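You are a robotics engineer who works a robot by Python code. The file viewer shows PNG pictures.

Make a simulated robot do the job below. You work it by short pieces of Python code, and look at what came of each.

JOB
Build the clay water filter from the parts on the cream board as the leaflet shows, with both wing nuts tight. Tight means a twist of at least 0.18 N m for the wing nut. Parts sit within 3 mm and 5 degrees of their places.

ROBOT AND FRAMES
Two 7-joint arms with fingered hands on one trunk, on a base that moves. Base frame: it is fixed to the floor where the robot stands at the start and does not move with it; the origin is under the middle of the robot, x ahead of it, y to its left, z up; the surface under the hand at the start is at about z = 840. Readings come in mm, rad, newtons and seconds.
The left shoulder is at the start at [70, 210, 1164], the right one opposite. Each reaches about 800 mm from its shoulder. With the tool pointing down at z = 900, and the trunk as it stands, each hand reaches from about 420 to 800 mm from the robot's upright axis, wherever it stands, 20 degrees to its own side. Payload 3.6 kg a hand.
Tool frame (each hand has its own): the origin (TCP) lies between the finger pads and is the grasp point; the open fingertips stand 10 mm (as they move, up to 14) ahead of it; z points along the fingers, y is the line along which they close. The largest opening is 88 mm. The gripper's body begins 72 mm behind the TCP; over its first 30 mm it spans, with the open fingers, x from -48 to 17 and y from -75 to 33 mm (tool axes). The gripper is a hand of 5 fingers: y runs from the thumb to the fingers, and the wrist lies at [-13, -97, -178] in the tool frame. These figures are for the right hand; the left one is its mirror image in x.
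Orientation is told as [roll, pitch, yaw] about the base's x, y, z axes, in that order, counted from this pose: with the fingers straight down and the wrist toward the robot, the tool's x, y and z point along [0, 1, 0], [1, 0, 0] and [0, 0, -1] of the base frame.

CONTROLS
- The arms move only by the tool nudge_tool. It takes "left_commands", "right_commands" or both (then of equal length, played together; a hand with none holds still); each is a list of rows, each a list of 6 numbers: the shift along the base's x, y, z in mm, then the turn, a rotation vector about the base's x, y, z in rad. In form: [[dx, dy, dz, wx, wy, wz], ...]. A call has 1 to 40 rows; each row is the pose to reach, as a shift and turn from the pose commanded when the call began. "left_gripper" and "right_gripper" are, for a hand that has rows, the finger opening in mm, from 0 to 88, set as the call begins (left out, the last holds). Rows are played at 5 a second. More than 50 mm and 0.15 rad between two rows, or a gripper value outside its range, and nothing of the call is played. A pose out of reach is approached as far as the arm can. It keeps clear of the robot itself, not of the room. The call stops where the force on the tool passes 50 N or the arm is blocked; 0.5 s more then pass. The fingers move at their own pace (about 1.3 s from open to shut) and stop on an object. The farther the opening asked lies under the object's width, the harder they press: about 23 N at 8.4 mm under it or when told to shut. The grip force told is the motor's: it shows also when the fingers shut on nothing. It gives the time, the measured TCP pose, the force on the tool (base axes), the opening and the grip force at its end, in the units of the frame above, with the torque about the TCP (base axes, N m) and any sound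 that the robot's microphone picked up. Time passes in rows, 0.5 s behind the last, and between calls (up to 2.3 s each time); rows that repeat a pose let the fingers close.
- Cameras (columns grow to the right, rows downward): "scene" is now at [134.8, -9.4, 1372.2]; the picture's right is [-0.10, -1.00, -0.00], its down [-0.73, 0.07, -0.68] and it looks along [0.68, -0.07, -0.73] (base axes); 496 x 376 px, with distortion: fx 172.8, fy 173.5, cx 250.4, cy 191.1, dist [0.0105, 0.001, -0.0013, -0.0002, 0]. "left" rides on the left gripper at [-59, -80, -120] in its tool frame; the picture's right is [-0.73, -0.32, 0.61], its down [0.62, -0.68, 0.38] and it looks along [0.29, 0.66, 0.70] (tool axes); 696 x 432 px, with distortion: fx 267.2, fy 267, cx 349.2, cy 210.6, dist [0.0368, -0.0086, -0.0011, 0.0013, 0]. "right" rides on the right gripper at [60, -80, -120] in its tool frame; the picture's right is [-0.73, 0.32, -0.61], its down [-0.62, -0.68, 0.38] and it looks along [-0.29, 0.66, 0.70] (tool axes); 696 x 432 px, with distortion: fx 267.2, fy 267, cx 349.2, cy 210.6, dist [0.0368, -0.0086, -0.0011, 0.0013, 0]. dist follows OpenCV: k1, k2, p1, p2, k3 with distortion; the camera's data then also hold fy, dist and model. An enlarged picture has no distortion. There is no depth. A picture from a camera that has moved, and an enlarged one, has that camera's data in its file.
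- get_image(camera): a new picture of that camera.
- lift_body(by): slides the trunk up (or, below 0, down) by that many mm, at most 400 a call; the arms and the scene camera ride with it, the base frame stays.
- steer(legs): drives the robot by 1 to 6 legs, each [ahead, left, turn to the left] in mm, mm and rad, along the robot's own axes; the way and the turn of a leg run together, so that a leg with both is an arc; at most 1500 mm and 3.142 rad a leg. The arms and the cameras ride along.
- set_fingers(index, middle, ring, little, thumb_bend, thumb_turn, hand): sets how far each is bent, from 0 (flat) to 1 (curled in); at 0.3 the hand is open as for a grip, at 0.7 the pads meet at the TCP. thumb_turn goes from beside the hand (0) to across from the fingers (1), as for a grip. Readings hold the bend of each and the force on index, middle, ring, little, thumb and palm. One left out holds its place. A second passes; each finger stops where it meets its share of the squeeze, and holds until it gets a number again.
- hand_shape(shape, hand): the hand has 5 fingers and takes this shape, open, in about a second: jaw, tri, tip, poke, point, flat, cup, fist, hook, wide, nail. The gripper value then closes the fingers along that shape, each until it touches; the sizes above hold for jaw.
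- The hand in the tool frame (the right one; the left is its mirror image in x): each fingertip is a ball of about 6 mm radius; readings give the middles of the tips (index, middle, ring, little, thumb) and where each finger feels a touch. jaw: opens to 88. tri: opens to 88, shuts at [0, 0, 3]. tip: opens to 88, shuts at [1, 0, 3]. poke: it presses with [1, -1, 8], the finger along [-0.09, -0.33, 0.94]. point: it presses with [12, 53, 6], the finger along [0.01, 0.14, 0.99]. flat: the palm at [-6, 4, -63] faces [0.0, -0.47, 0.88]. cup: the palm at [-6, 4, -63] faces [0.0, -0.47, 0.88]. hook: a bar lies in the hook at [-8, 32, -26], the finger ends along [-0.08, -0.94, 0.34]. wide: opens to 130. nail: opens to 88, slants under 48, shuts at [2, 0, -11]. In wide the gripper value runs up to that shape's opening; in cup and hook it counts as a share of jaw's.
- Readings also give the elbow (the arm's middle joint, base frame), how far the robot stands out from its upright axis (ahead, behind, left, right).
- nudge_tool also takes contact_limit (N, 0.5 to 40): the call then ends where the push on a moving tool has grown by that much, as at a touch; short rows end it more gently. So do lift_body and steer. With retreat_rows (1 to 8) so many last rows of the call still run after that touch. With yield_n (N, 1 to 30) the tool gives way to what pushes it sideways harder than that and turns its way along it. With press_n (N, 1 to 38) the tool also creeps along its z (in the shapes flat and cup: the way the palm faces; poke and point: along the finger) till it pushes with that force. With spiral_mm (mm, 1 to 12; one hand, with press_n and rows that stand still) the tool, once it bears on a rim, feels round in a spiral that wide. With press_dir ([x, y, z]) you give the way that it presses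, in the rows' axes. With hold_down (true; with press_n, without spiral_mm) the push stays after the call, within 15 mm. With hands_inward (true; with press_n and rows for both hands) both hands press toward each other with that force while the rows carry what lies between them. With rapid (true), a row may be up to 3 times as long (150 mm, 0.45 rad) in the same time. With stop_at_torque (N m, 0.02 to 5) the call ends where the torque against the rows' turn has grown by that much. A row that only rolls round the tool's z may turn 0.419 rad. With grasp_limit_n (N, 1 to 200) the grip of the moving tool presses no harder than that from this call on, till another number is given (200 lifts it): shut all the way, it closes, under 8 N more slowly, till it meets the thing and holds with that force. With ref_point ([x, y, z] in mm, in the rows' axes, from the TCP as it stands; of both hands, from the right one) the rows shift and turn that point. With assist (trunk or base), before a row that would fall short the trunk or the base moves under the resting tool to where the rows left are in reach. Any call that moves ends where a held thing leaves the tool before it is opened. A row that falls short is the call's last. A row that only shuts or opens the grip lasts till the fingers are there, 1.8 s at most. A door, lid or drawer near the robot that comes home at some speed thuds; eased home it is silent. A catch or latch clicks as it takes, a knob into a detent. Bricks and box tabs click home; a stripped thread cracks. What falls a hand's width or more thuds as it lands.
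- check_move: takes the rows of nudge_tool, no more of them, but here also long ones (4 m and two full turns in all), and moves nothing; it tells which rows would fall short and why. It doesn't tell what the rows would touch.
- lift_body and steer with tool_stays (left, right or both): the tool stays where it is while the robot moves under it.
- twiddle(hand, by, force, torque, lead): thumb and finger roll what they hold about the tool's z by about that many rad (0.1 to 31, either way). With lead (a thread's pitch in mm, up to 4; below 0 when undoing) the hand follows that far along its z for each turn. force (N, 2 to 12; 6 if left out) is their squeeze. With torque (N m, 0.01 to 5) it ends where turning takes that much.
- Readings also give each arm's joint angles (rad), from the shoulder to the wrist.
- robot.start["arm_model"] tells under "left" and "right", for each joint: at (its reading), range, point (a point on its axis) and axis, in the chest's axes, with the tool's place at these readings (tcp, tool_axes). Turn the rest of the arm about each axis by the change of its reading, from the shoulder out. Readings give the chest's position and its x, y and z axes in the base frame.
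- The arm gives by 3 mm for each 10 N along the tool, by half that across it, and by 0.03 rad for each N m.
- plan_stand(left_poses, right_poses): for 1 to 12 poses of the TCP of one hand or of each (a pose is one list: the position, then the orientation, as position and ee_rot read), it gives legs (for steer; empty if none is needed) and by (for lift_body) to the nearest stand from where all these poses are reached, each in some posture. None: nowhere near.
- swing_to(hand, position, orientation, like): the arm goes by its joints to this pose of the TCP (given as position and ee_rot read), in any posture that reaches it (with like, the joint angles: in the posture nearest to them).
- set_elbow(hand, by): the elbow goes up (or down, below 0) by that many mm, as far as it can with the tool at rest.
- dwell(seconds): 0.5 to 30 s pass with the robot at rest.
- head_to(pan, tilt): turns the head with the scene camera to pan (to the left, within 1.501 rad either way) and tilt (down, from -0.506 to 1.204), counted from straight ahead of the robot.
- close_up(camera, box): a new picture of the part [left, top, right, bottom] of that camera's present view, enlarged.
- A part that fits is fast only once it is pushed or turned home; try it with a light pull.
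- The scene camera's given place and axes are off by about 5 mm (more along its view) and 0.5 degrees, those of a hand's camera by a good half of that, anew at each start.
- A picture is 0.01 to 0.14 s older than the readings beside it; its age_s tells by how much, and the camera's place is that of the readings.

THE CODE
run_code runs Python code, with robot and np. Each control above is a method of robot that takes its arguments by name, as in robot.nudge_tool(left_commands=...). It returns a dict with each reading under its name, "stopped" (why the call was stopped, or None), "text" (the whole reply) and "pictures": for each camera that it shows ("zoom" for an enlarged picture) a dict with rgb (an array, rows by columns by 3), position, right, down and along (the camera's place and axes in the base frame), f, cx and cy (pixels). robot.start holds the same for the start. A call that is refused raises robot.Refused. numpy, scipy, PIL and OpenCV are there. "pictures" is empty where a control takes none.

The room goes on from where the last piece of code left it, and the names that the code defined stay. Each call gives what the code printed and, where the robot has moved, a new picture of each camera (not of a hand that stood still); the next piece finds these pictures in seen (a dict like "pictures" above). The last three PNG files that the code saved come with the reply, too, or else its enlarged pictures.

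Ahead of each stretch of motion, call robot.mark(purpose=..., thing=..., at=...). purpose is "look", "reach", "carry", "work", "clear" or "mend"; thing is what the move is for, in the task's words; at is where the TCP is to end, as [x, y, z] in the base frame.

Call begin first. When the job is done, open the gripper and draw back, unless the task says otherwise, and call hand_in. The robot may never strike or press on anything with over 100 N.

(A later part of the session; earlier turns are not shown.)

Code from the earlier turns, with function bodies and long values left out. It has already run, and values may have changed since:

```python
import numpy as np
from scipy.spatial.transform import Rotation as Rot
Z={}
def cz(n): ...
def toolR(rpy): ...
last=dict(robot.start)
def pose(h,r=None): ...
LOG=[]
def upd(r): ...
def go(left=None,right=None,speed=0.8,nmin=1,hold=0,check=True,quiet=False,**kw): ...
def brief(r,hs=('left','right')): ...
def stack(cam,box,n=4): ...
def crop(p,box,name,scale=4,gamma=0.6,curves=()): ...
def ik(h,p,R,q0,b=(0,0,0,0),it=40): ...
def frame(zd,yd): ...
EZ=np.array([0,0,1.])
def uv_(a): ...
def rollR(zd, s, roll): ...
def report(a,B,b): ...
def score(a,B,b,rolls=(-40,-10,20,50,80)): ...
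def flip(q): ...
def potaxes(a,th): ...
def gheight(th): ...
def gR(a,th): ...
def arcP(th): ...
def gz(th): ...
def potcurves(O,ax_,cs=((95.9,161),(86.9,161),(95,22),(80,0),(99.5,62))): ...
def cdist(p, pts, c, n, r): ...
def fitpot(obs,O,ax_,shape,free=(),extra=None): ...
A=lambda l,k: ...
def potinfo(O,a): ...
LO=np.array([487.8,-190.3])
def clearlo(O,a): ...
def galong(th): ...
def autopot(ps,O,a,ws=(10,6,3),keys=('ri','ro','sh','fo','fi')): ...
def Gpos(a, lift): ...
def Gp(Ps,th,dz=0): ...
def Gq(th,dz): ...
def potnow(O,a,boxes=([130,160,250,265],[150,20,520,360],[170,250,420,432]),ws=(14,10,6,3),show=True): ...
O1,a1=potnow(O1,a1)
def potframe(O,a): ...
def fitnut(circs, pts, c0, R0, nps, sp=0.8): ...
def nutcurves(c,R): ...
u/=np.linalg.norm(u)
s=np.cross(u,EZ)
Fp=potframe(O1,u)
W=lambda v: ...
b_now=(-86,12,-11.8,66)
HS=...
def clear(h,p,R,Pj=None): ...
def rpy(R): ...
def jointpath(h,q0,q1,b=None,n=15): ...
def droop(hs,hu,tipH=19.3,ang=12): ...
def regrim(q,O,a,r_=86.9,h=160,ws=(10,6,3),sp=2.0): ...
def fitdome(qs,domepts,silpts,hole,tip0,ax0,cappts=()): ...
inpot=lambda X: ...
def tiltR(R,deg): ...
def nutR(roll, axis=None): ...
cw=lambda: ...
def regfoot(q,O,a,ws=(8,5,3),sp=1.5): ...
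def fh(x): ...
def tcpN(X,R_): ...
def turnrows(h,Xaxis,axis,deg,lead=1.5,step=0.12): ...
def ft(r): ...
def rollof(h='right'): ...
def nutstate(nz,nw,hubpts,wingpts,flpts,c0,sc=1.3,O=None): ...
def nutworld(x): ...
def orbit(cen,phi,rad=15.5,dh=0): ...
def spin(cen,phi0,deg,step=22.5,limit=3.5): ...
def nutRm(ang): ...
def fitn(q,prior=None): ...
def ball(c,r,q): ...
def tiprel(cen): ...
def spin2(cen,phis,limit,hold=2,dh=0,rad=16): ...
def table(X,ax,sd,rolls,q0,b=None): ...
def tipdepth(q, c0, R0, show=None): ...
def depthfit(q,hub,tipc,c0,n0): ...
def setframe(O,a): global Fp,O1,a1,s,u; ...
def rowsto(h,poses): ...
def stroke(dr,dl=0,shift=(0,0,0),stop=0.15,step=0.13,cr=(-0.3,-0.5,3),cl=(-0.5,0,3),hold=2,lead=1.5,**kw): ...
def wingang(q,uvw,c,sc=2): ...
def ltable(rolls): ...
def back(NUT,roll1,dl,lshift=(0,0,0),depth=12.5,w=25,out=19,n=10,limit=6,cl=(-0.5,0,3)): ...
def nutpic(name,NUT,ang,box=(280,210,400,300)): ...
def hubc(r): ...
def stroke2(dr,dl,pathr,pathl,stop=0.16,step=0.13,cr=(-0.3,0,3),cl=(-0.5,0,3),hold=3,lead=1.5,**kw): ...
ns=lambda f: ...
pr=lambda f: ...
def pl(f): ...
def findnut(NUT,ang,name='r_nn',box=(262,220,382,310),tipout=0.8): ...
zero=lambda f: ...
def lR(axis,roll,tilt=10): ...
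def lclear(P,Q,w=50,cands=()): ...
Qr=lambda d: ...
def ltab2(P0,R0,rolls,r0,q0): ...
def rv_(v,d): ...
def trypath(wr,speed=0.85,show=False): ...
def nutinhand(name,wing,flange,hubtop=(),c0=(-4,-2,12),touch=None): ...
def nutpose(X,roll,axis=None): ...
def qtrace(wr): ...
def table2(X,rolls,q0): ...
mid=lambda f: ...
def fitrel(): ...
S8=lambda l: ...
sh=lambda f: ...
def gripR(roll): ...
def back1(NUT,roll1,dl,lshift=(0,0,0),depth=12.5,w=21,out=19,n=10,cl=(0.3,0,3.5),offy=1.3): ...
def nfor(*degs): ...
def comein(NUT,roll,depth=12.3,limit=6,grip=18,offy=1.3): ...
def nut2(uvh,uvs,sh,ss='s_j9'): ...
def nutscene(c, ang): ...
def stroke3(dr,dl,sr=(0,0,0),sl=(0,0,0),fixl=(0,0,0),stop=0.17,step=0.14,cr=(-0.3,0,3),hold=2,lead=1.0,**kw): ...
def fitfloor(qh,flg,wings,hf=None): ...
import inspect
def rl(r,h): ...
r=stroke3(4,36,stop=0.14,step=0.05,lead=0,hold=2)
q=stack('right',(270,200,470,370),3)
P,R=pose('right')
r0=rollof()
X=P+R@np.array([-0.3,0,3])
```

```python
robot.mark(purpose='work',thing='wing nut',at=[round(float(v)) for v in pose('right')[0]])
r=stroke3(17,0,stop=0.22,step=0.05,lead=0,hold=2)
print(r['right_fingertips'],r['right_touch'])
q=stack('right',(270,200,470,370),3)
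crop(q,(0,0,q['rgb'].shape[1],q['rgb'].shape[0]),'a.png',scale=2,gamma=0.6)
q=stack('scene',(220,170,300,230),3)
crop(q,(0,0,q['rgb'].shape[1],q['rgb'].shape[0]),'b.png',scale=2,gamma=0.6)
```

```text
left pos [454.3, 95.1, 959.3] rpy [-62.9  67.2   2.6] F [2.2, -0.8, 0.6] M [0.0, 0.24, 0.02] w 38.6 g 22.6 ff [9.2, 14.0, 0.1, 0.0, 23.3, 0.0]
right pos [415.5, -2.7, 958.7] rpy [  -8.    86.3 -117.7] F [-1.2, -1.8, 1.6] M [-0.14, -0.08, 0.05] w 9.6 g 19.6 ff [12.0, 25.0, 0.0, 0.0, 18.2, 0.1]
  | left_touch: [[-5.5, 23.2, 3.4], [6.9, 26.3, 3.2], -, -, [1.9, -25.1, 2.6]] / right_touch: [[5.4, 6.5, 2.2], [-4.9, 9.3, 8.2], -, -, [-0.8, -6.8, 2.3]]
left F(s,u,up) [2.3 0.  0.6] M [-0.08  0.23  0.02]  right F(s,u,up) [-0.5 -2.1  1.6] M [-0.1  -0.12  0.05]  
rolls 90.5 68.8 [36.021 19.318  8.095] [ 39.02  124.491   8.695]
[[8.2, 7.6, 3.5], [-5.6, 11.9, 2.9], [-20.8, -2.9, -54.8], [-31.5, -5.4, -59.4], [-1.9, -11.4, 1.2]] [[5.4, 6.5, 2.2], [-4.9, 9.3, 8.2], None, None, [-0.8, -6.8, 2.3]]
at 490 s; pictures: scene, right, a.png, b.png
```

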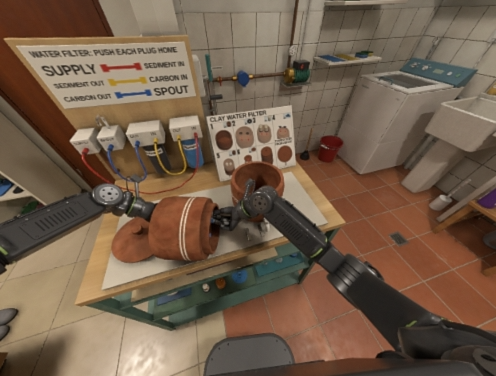

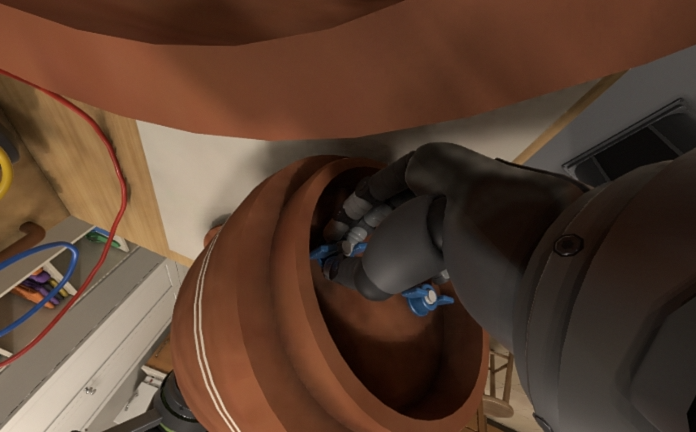

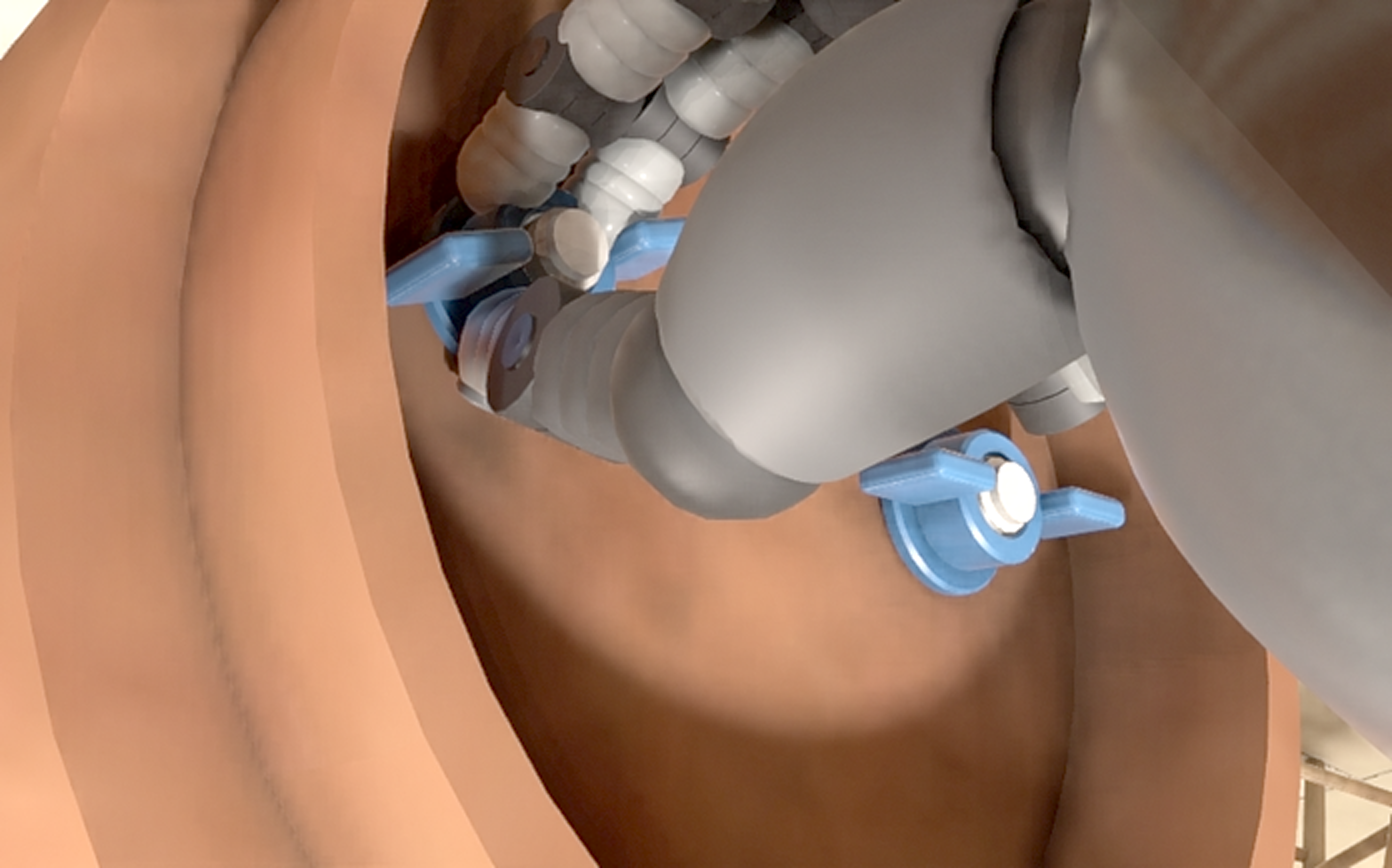

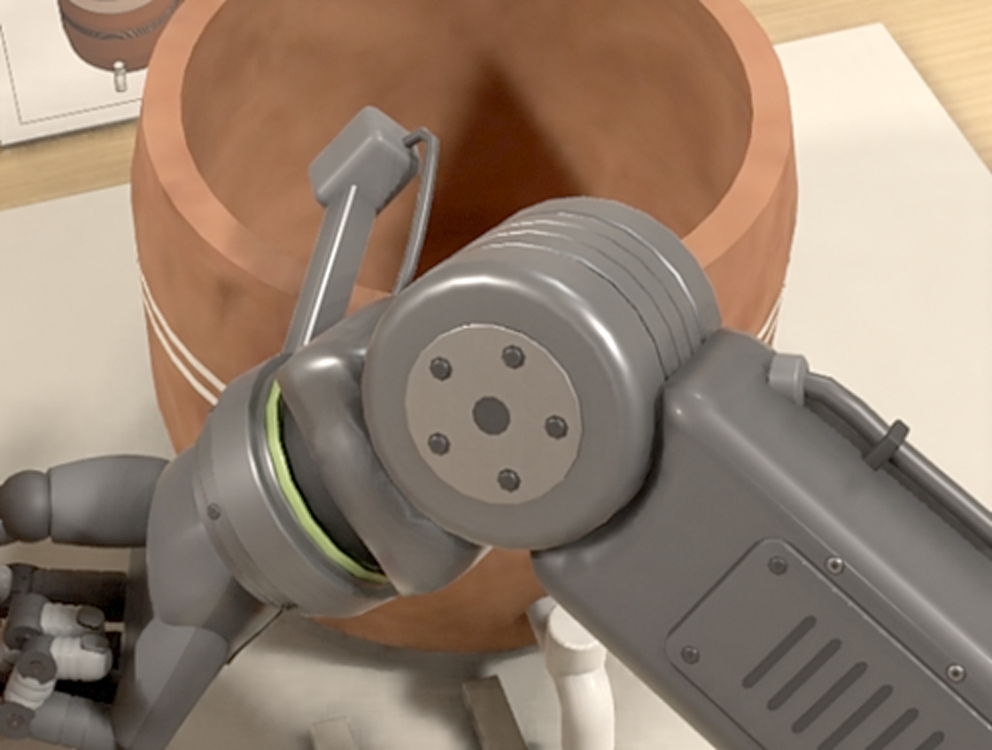

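```python
robot.mark(purpose='work',thing='wing nut',at=[round(float(v)) for v in pose('right')[0]])
c0,ang0=findnut(W((36,30,7)),38); print(ang0)
r=upd(robot.set_fingers(hand='right',index=0.6,middle=0.8)); brief(r); ft(r)
print(r['right_fingertips'],r['right_bend'])
c0,ang1=findnut(W((36,30,7)),38)
q=stack('right',(270,200,470,370),3)
crop(q,(0,0,q['rgb'].shape[1],q['rgb'].shape[0]),'b.png',scale=2,gamma=0.6)
```

```text
nut [34.906 32.033  2.562] delta [-1.1  2.  -4.4] wings 41.2 score -3.6
41.22533477868341
left pos [454.1, 95.1, 959.3] rpy [-62.8  67.2   2.8] F [2.0, 0.2, 0.5] M [0.05, 0.2, 0.04] w 38.6 g 22.7 ff [9.1, 13.8, 0.0, 0.0, 22.8, 0.1]
right pos [416.2, -3.6, 959.7] rpy [  -7.7   86.6 -117.5] F [0.0, -2.7, 8.5] M [-0.1, -0.02, 0.04] w 11.9 g 16.7 ff [0.0, 19.8, 0.0, 0.0, 13.1, 0.1]
  | left_touch: [[-5.8, 22.4, 3.3], [6.6, 25.5, 2.4], -, -, [1.9, -25.6, 3.2]] / right_touch: [-, [-7.6, 11.8, 7.6], -, -, [3.2, -4.3, 0.7]]
left F(s,u,up) [1.8 0.9 0.5] M [-0.02  0.21  0.04]  right F(s,u,up) [ 0.9 -2.5  8.5] M [-0.09 -0.05  0.04]  
[[9.6, 19.0, 1.9], [-7.0, 14.1, 3.1], [-20.8, -2.9, -54.8], [-31.5, -5.4, -59.4], [3.0, -6.7, 1.3]] [0.6, 0.63, 1.0, 1.0, 0.65, 1.0]
nut [35.726 31.079  3.281] delta [-0.3  1.1 -3.7] wings 38.5 score 2.9
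at 491 s; pictures: scene, a.png, b.png
```

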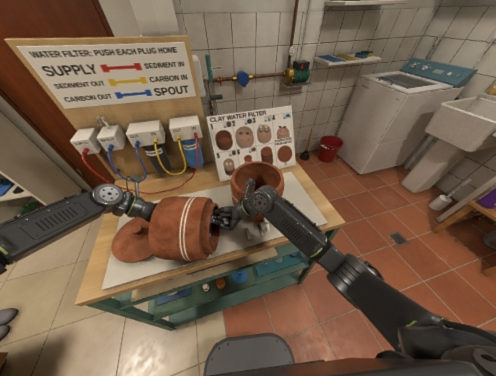

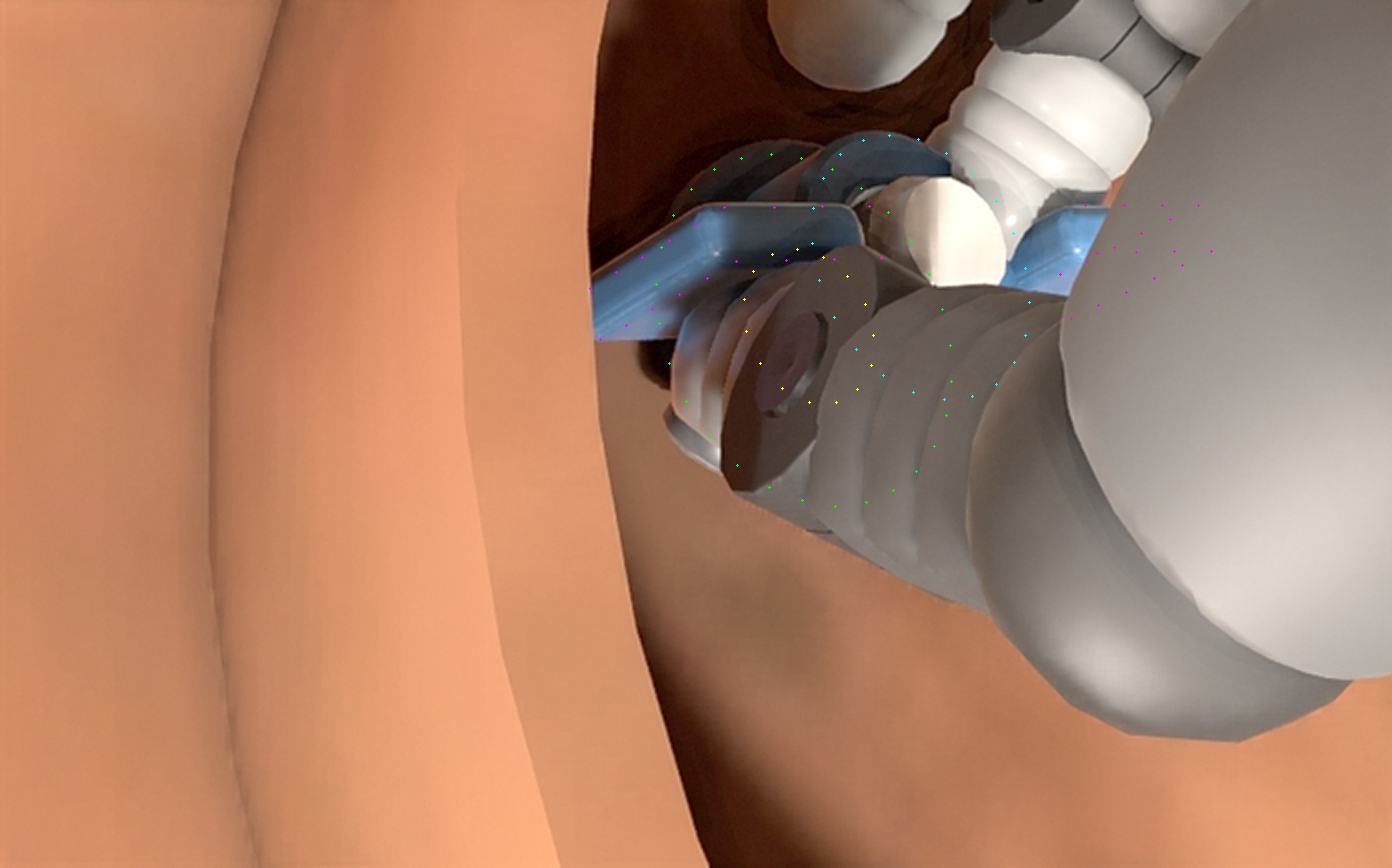

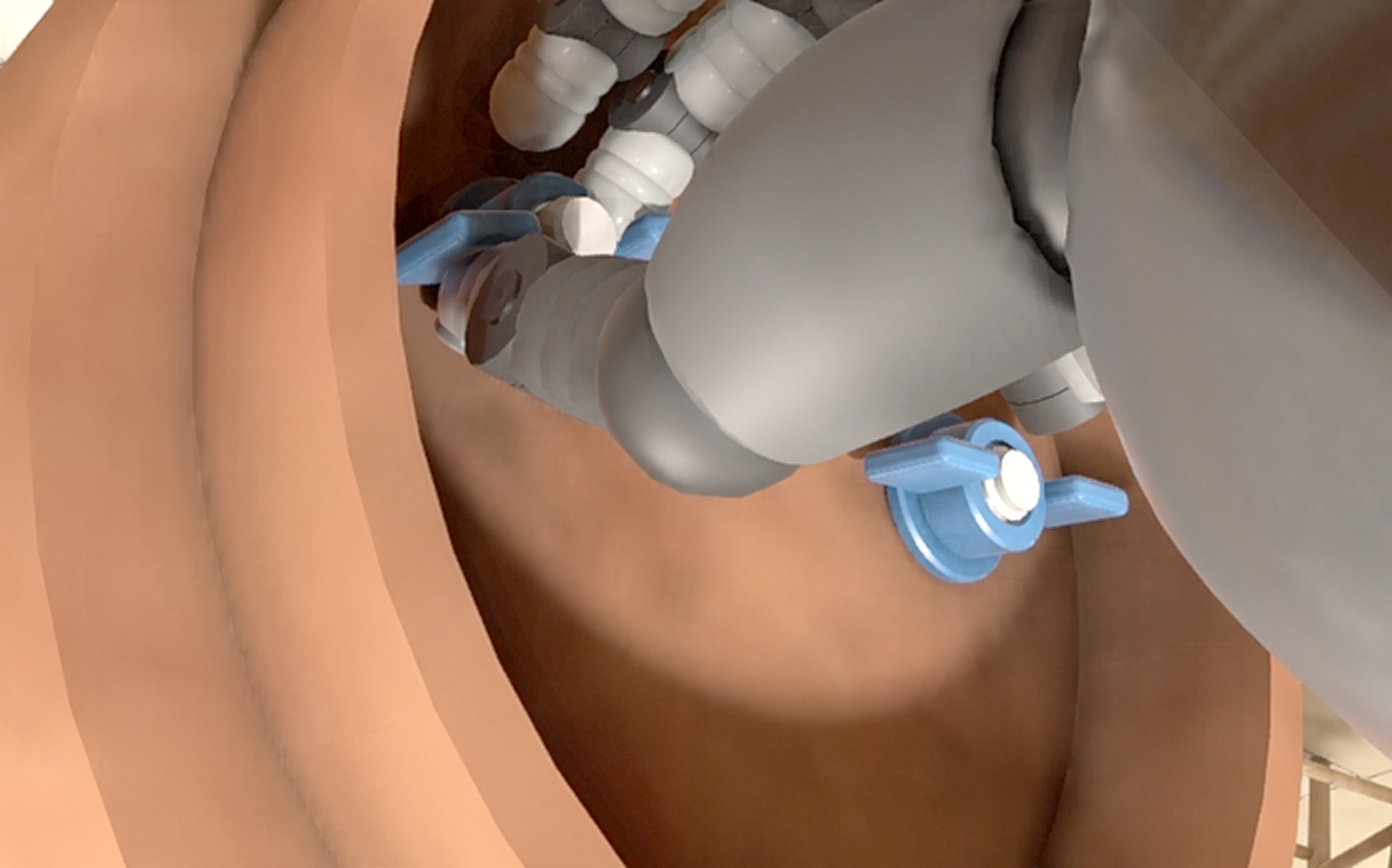

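```python
NUT=W((36.3,30.2,6.3))
def wingpose(NUT,roll,depth,offx=11.5,offy=0,lean=0):
    R=rollR(u,s,roll); p=NUT-depth*u+offx*R[:,0]+offy*R[:,1]
    return p,R@Rot.from_rotvec([np.radians(lean),0,0]).as_matrix()
P,R=pose('right')
p2,R2=wingpose(NUT,72,36)
wr=[(P-0.5*u-1.5*EZ,R),(P-19*u-2*EZ,R),(p2,R2)]
trypath(wr)
robot.mark(purpose='reach',thing='wing nut',at=[round(float(v)) for v in p2])
r=go(right=wr,speed=0.5,nmin=8,right_gripper=24,grasp_limit_n=200); ft(r)
r=upd(robot.set_fingers(hand='right',index=0.57,middle=0.57,ring=0.615,thumb_bend=0.62)); brief(r,['right'])
print(r['right_fingertips'],r['right_bend'])
c0,ang1=findnut(NUT,38,box=(262,200,402,310))
nutscene(c0,ang1)
```

```text
5 [ 8. 69. 69.] every row is in reach
8 rows
right pos [416.8, -29.3, 958.4] rpy [ 90.4  72.3 -19.8] F [-0.3, 0.1, -0.4] M [0.0, 0.01, 0.02] w 23.8 g 0.1 ff [0.0, 0.1, 0.0, 0.1, 0.0, 0.0]
left F(s,u,up) [ 0.2 -0.   1.3] M [-0.08  0.12  0.01]  right F(s,u,up) [-0.3 -0.  -0.4] M [-0.    0.01  0.02]  
right pos [416.7, -29.0, 958.4] rpy [ 90.4  72.5 -19.8] F [-0.5, 0.5, -0.2] M [0.04, 0.02, -0.01] w 22.2 g 0.1 ff [0.1, 0.0, 0.1, 0.1, 0.0, 0.0]
[[5.6, 20.5, 3.2], [-8.7, 20.6, 2.8], [-22.3, 3.2, -20.9], [-29.9, -7.8, -52.3], [-0.4, -15.9, 3.5]] [0.56, 0.56, 0.78, 0.96, 0.62, 1.0]
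nut [36.008 31.128  4.567] delta [-0.3  0.9 -1.7] wings 38.3 score -5.0
scene: along ray 0.5 score 0.37 -> [35.905 31.54   4.303]
at 495 s; pictures: scene, right, a.png, b.png
```

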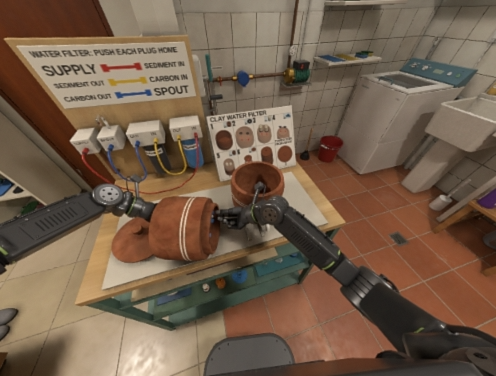

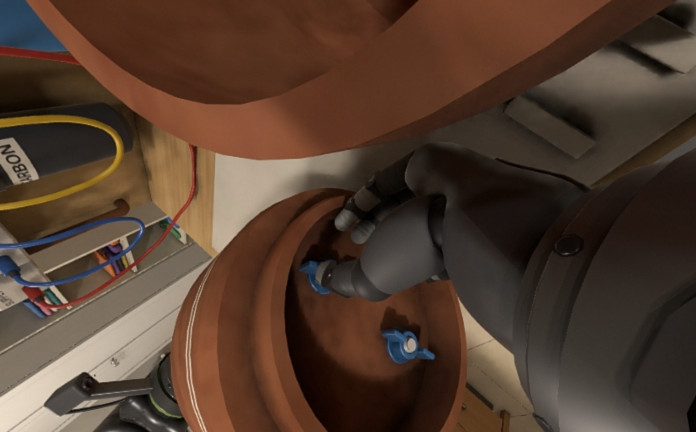

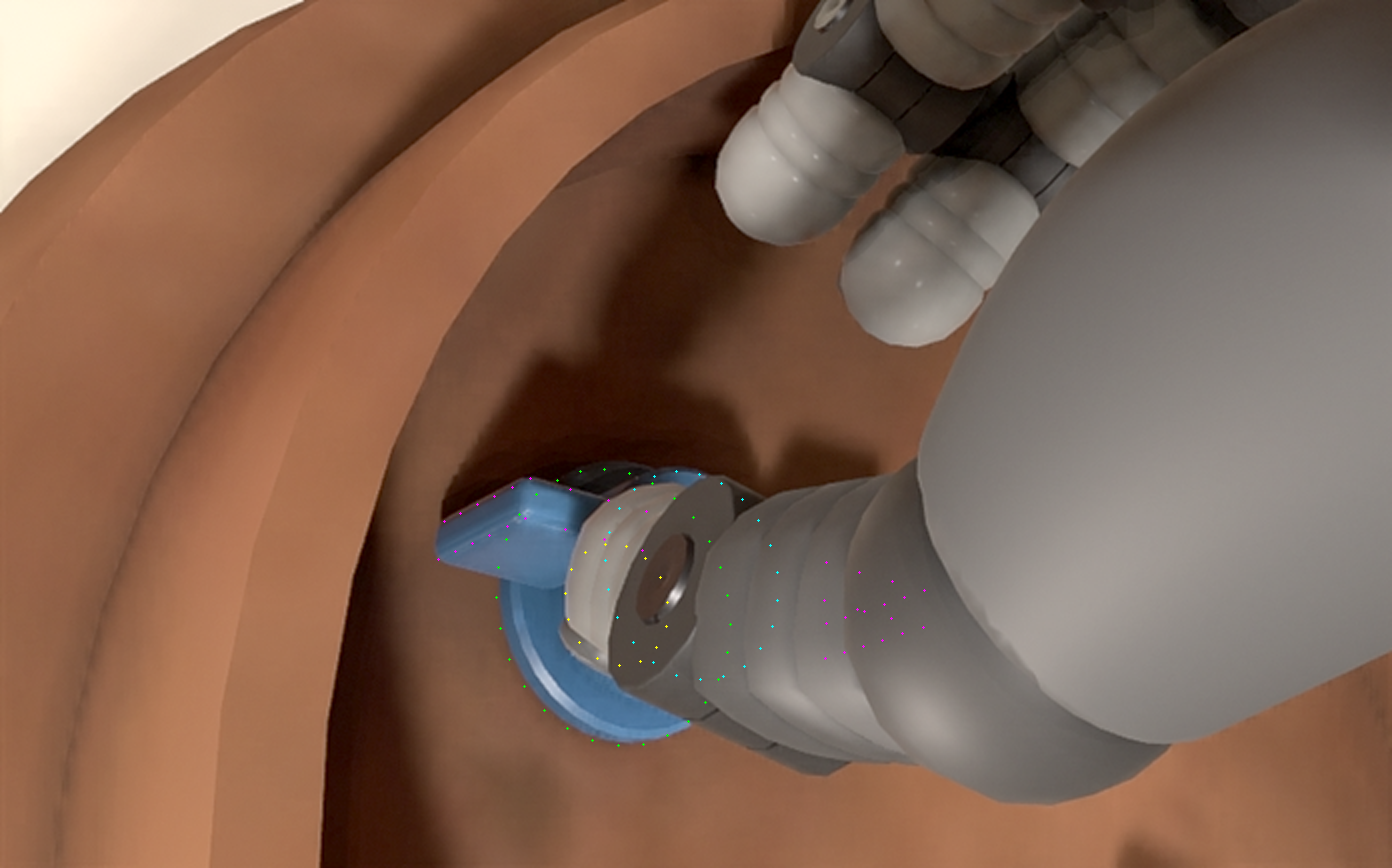

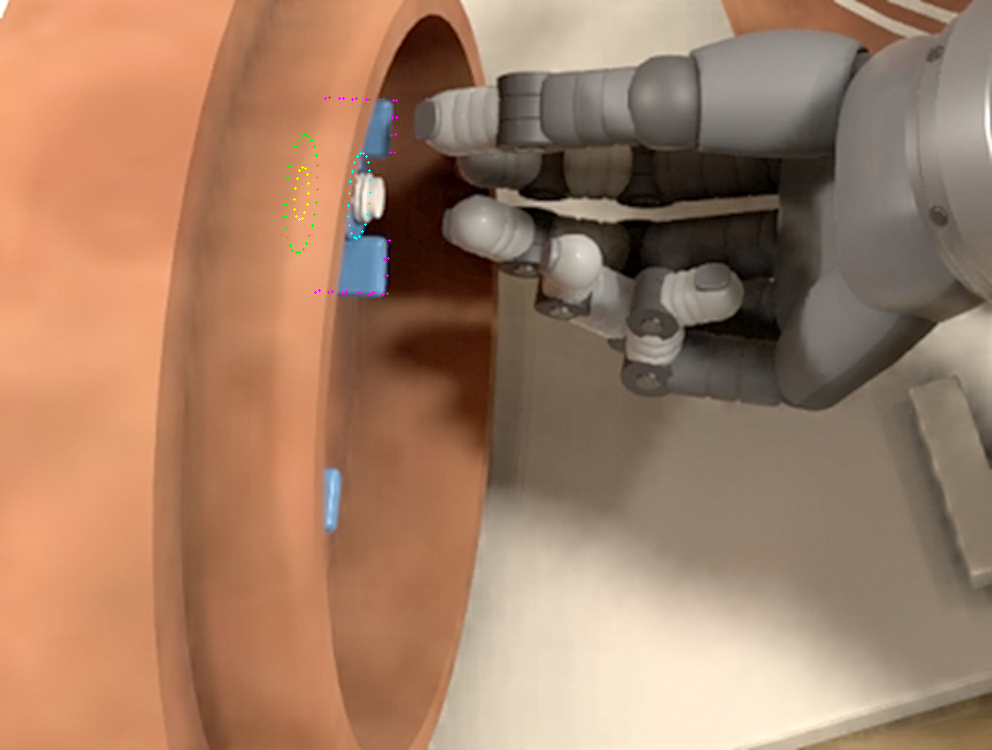

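```python
r=upd(robot.set_fingers(hand='right',little=0.58,ring=0.605)); brief(r,['right'])
print(r['right_fingertips'],r['right_bend'])
nutscene(c0,ang1)
```

```text
right pos [416.7, -29.0, 958.4] rpy [ 90.4  72.5 -19.8] F [-0.4, -0.6, 1.3] M [0.0, -0.04, -0.02] w 22.0 g 0.2 ff [0.1, 0.0, 0.0, 0.1, 0.0, 0.0]
[[5.6, 20.5, 3.2], [-8.7, 20.6, 2.8], [-22.0, 12.6, -3.3], [-32.9, 3.1, -27.9], [0.5, -14.8, 2.8]] [0.56, 0.56, 0.66, 0.78, 0.63, 1.0]
scene: along ray 0.0 score 0.37 -> [36.008 31.128  4.567]
at 496 s; pictures: scene, b.png
```

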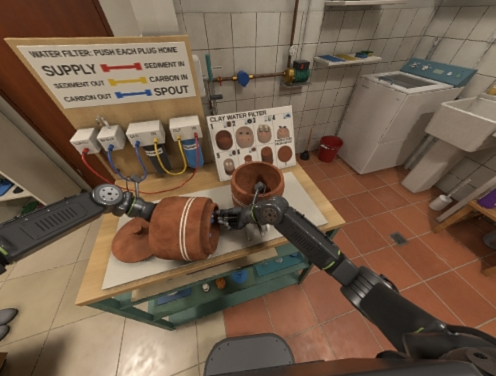

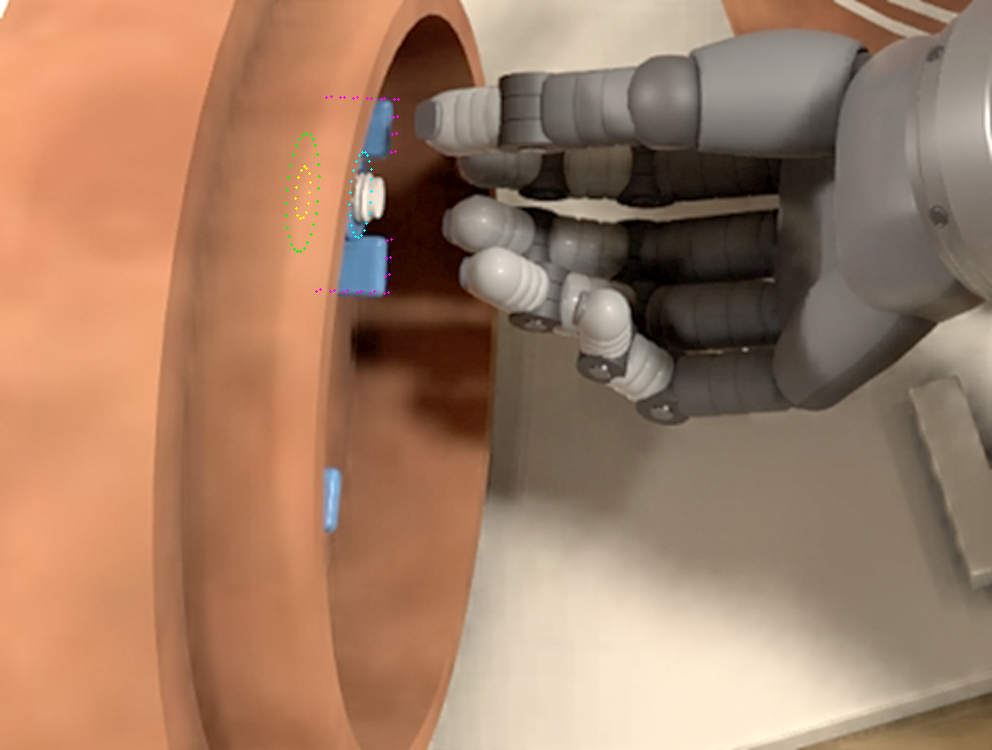

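```python
q=stack('scene',(190,205,250,250),3); P,R=pose('right')
tips=[np.array(t) for t in last['right_fingertips']]
crop(q,(0,0,496,376),'b.png',scale=2,gamma=0.7,curves=[np.array([P+R@t for t in tips])])
g=robot.get_image(camera='right'); print(g['text'][:1500])
```

```text
taken
at 496 s; pictures: b.png
```

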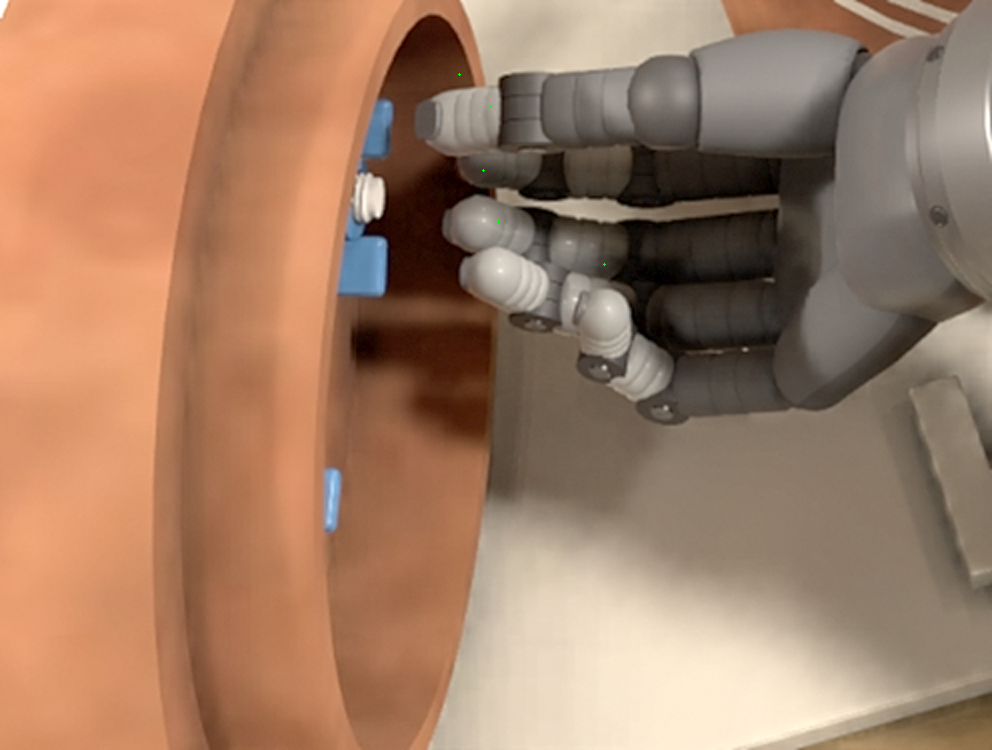

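```python
r=upd(robot.set_fingers(hand='right',little=0.56,ring=0.6)); brief(r,['right'])
print(r['right_fingertips'],r['right_bend'])
q=stack('scene',(190,205,250,250),3); P,R=pose('right'); Z['s_k']=q
crop(cz('s_k'),(0,0,496,376),'b.png',scale=2,gamma=0.7,curves=[np.array([P+R@np.array(t) for t in r['right_fingertips']])])
```

```text
right pos [416.7, -29.0, 958.4] rpy [ 90.4  72.5 -19.8] F [-0.2, -0.5, 0.1] M [-0.05, 0.0, -0.04] w 22.1 g 0.1 ff [0.1, 0.0, 0.1, 0.1, 0.0, 0.1]
[[5.6, 20.5, 3.2], [-8.7, 20.6, 2.8], [-22.8, 17.0, 0.3], [-33.3, 14.2, -13.6], [0.3, -16.4, 3.5]] [0.56, 0.56, 0.6, 0.68, 0.62, 1.0]
at 498 s; pictures: scene, b.png
```

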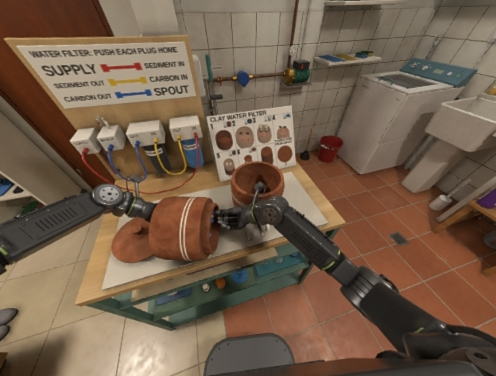

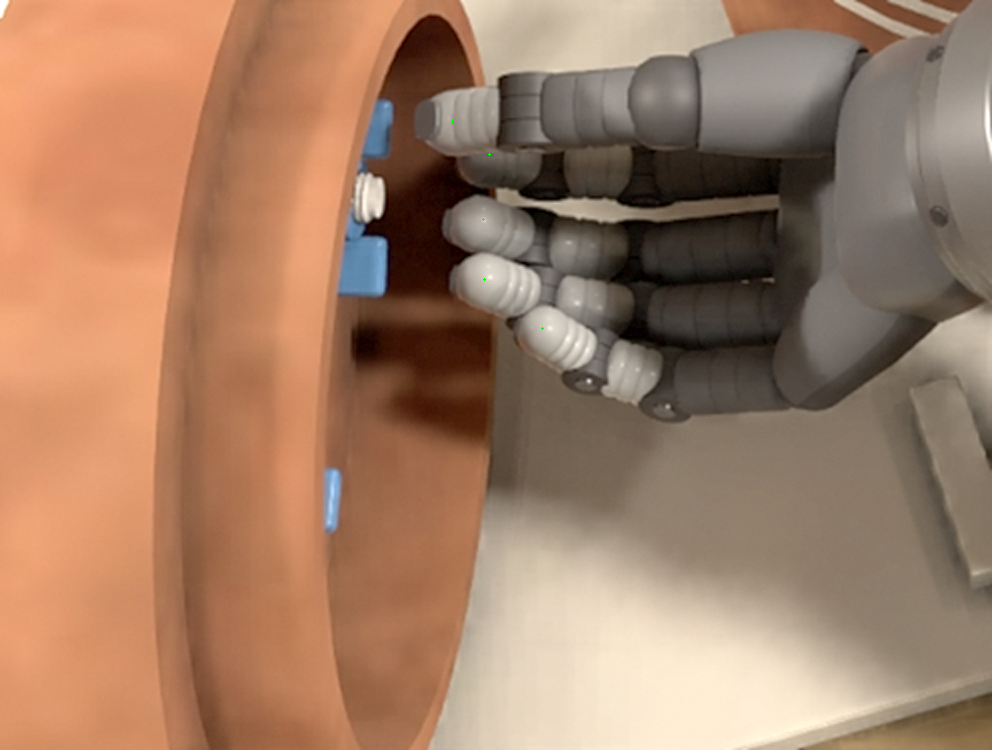

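```python
NUT=W((36.0,30.6,5.0))
CW=np.array([-11.3,0.4,1.8])
def wingpose(NUT,roll,hgt,lean=-1,yaw=8,cw=None):
    R=rollR(u,s,roll)@Rot.from_rotvec([np.radians(lean),np.radians(yaw),0]).as_matrix()
    return NUT-hgt*u-R@(CW if cw is None else cw),R
for yaw in (8,12):
  q_=np.array(last['right_joint angles'])
  for ro in (72,82,92,100):
    p,R=wingpose(NUT,ro,10.3,yaw=yaw); q_,err,mg,j,Pj=ik('right',p,R,q_,b_now)
    print(yaw,ro,round(err,1),round(mg,2),np.round(clear('right',p,R,Pj)),[list(inpot(p+R@np.array(t)).round(1)) for t in last['right_fingertips']] if ro==72 else '')
```

```text
8 72 0.0 0.47 [20. 68. 84.] [[np.float64(58.3), np.float64(19.0), np.float64(-8.9)], [np.float64(44.8), np.float64(20.6), np.float64(-13.4)], [np.float64(30.1), np.float64(20.1), np.float64(-14.4)], [np.float64(17.4), np.float64(7.9), np.float64(-15.3)], [np.float64(42.0), np.float64(20.7), np.float64(24.6)]]
8 82 0.0 0.39 [13. 67. 84.] 
8 92 0.0 0.31 [ 4. 67. 84.] 
8 100 0.0 0.25 [-5. 65. 84.] 
12 72 0.0 0.45 [20. 67. 86.] [[np.float64(58.2), np.float64(17.8), np.float64(-8.9)], [np.float64(44.8), np.float64(20.4), np.float64(-13.4)], [np.float64(30.1), np.float64(20.9), np.float64(-14.4)], [np.float64(16.7), np.float64(9.6), np.float64(-15.6)], [np.float64(42.0), np.float64(19.8), np.float64(24.6)]]
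12 82 0.0 0.36 [12. 67. 87.] 
12 92 0.0 0.27 [ 5. 67. 88.] 
12 100 0.0 0.2 [-3. 65. 88.]
at 498 s; pictures: none, as the robot has not moved
```

```python
p3,R3=wingpose(NUT,72,10.3,lean=-4,yaw=12)
robot.mark(purpose='reach',thing='wing nut',at=[round(float(v)) for v in p3])
r=go(right=[(p3-15*u,R3),(p3,R3)],speed=0.6,nmin=7,contact_limit=4,grasp_limit_n=10); ft(r)
print(r['right_fingertips'],r['right_bend'])
Z['s_k']=stack('scene',(190,205,250,250),3); P,R=pose('right')
crop(cz('s_k'),(0,0,496,376),'b.png',scale=2,gamma=0.7,curves=[np.array([P+R@np.array(t) for t in r['right_fingertips']])])
c0,ang1=findnut(NUT,38,box=(282,210,402,300))
print('nut in tool',(R.T@(c0-10.3*u-P)).round(1))
```

```text
7 rows
right pos [424.3, -9.3, 960.0] rpy [ 89.6  71.9 -32.9] F [-0.3, 0.1, 0.7] M [-0.01, -0.01, -0.02] w 22.2 g 0.1 ff [0.1, 0.0, 0.0, 0.0, 0.1, 0.0]
left F(s,u,up) [0.1 0.4 0.1] M [-0.09  0.05 -0.01]  right F(s,u,up) [-0.3 -0.   0.7] M [-0.01 -0.01 -0.02]  
[[5.6, 20.5, 3.2], [-8.7, 20.6, 2.8], [-22.8, 17.0, 0.3], [-36.5, 23.7, -10.7], [0.3, -16.4, 3.5]] [0.56, 0.56, 0.6, 0.56, 0.62, 1.0]
nut [34.445 31.47   4.68 ] delta [-1.6  0.9 -0.3] wings 37.3 score -0.5
nut in tool [-13.7   0.5   2.3]
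at 500 s; pictures: scene, right, b.png, a.png
```

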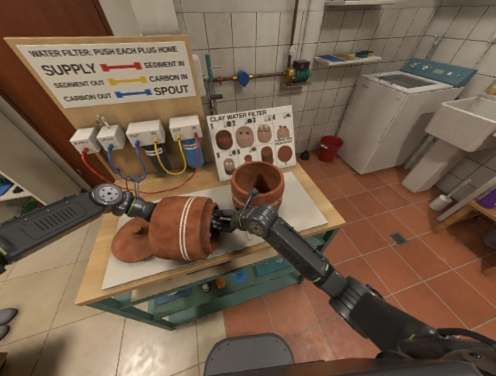

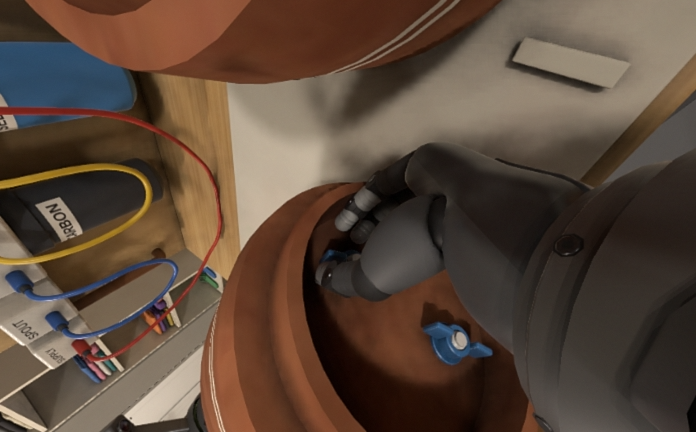

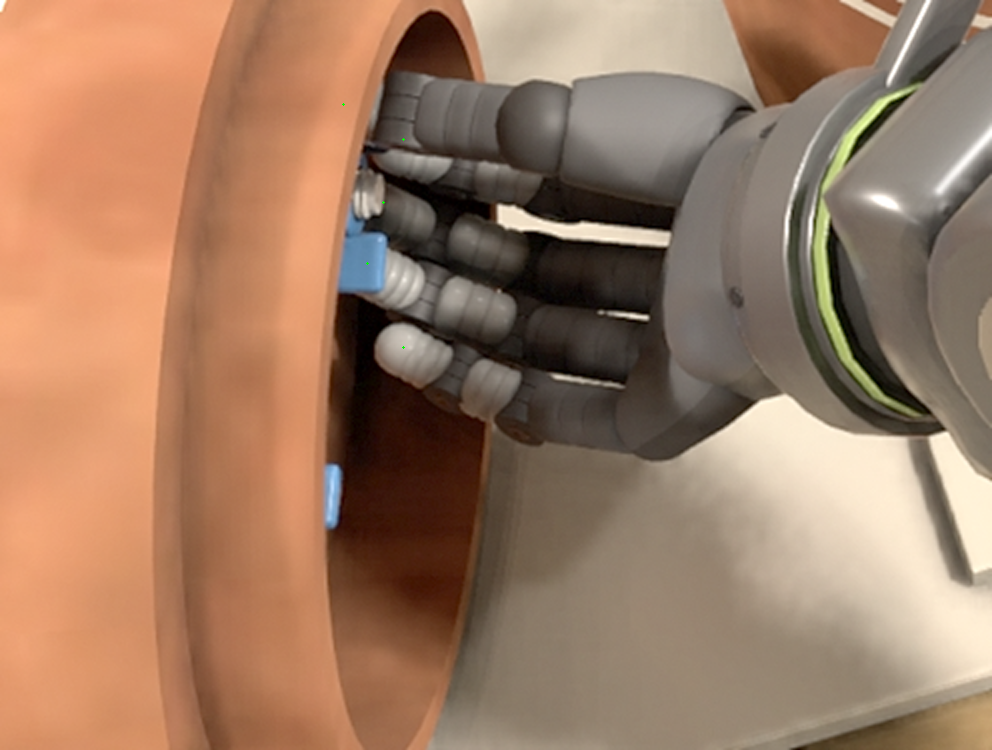

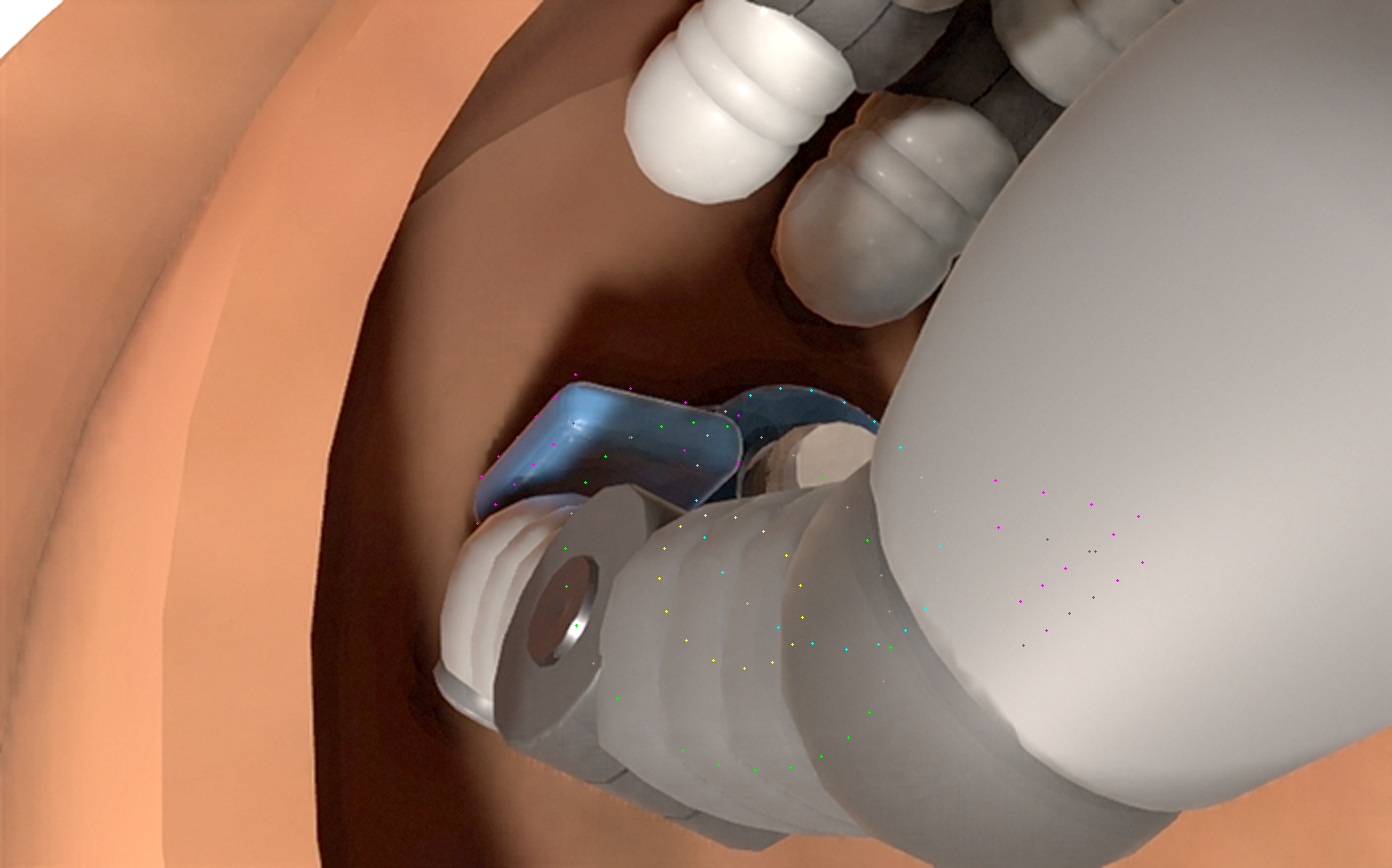

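```python
robot.mark(purpose='work',thing='wing nut',at=[round(float(v)) for v in pose('right')[0]])
def nutM(r,NUT):
    P=np.array(r['right_position']); return float((np.array(r['right_moment'])+np.cross((P-NUT)/1000,r['right_contact_force']))@u)
r=upd(robot.set_fingers(hand='right',ring=0.72,thumb_bend=0.72)); brief(r,['right']); ft(r); print('about nut',round(nutM(r,NUT),3))
print(r['right_fingertips'],r['right_bend'])
Z['s_k']=stack('scene',(190,205,250,250),3); P,R=pose('right')
crop(cz('s_k'),(0,0,496,376),'b.png',scale=2,gamma=0.7,curves=[np.array([P+R@np.array(t) for t in r['right_fingertips']])])
c0,ang1=findnut(NUT,35,box=(282,210,402,300))
```

```text
right pos [425.3, -8.7, 961.6] rpy [ 90.1  71.8 -32.5] F [-0.9, -0.3, 3.2] M [-0.02, -0.05, -0.01] w 17.1 g 4.1 ff [0.1, 0.1, 2.8, 0.0, 6.5, 0.0]
  | right_touch: [-, -, [-24.6, 7.0, -1.1], -, [0.5, -5.9, 4.0]]
left F(s,u,up) [ 1.5  1.1 -0.9] M [-0.08  0.04 -0.02]  right F(s,u,up) [-0.7 -0.6  3.2] M [-0.   -0.05 -0.01]  
about nut -0.094
[[5.6, 20.5, 3.2], [-8.7, 20.6, 2.8], [-24.5, 11.3, 0.4], [-36.5, 23.7, -10.7], [0.0, -10.6, 3.4]] [0.56, 0.56, 0.66, 0.56, 0.69, 1.0]
nut [35.769 31.612  3.901] delta [-0.2  1.  -1.1] wings 37.2 score -0.5
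at 501 s; pictures: scene, right, b.png, a.png
```

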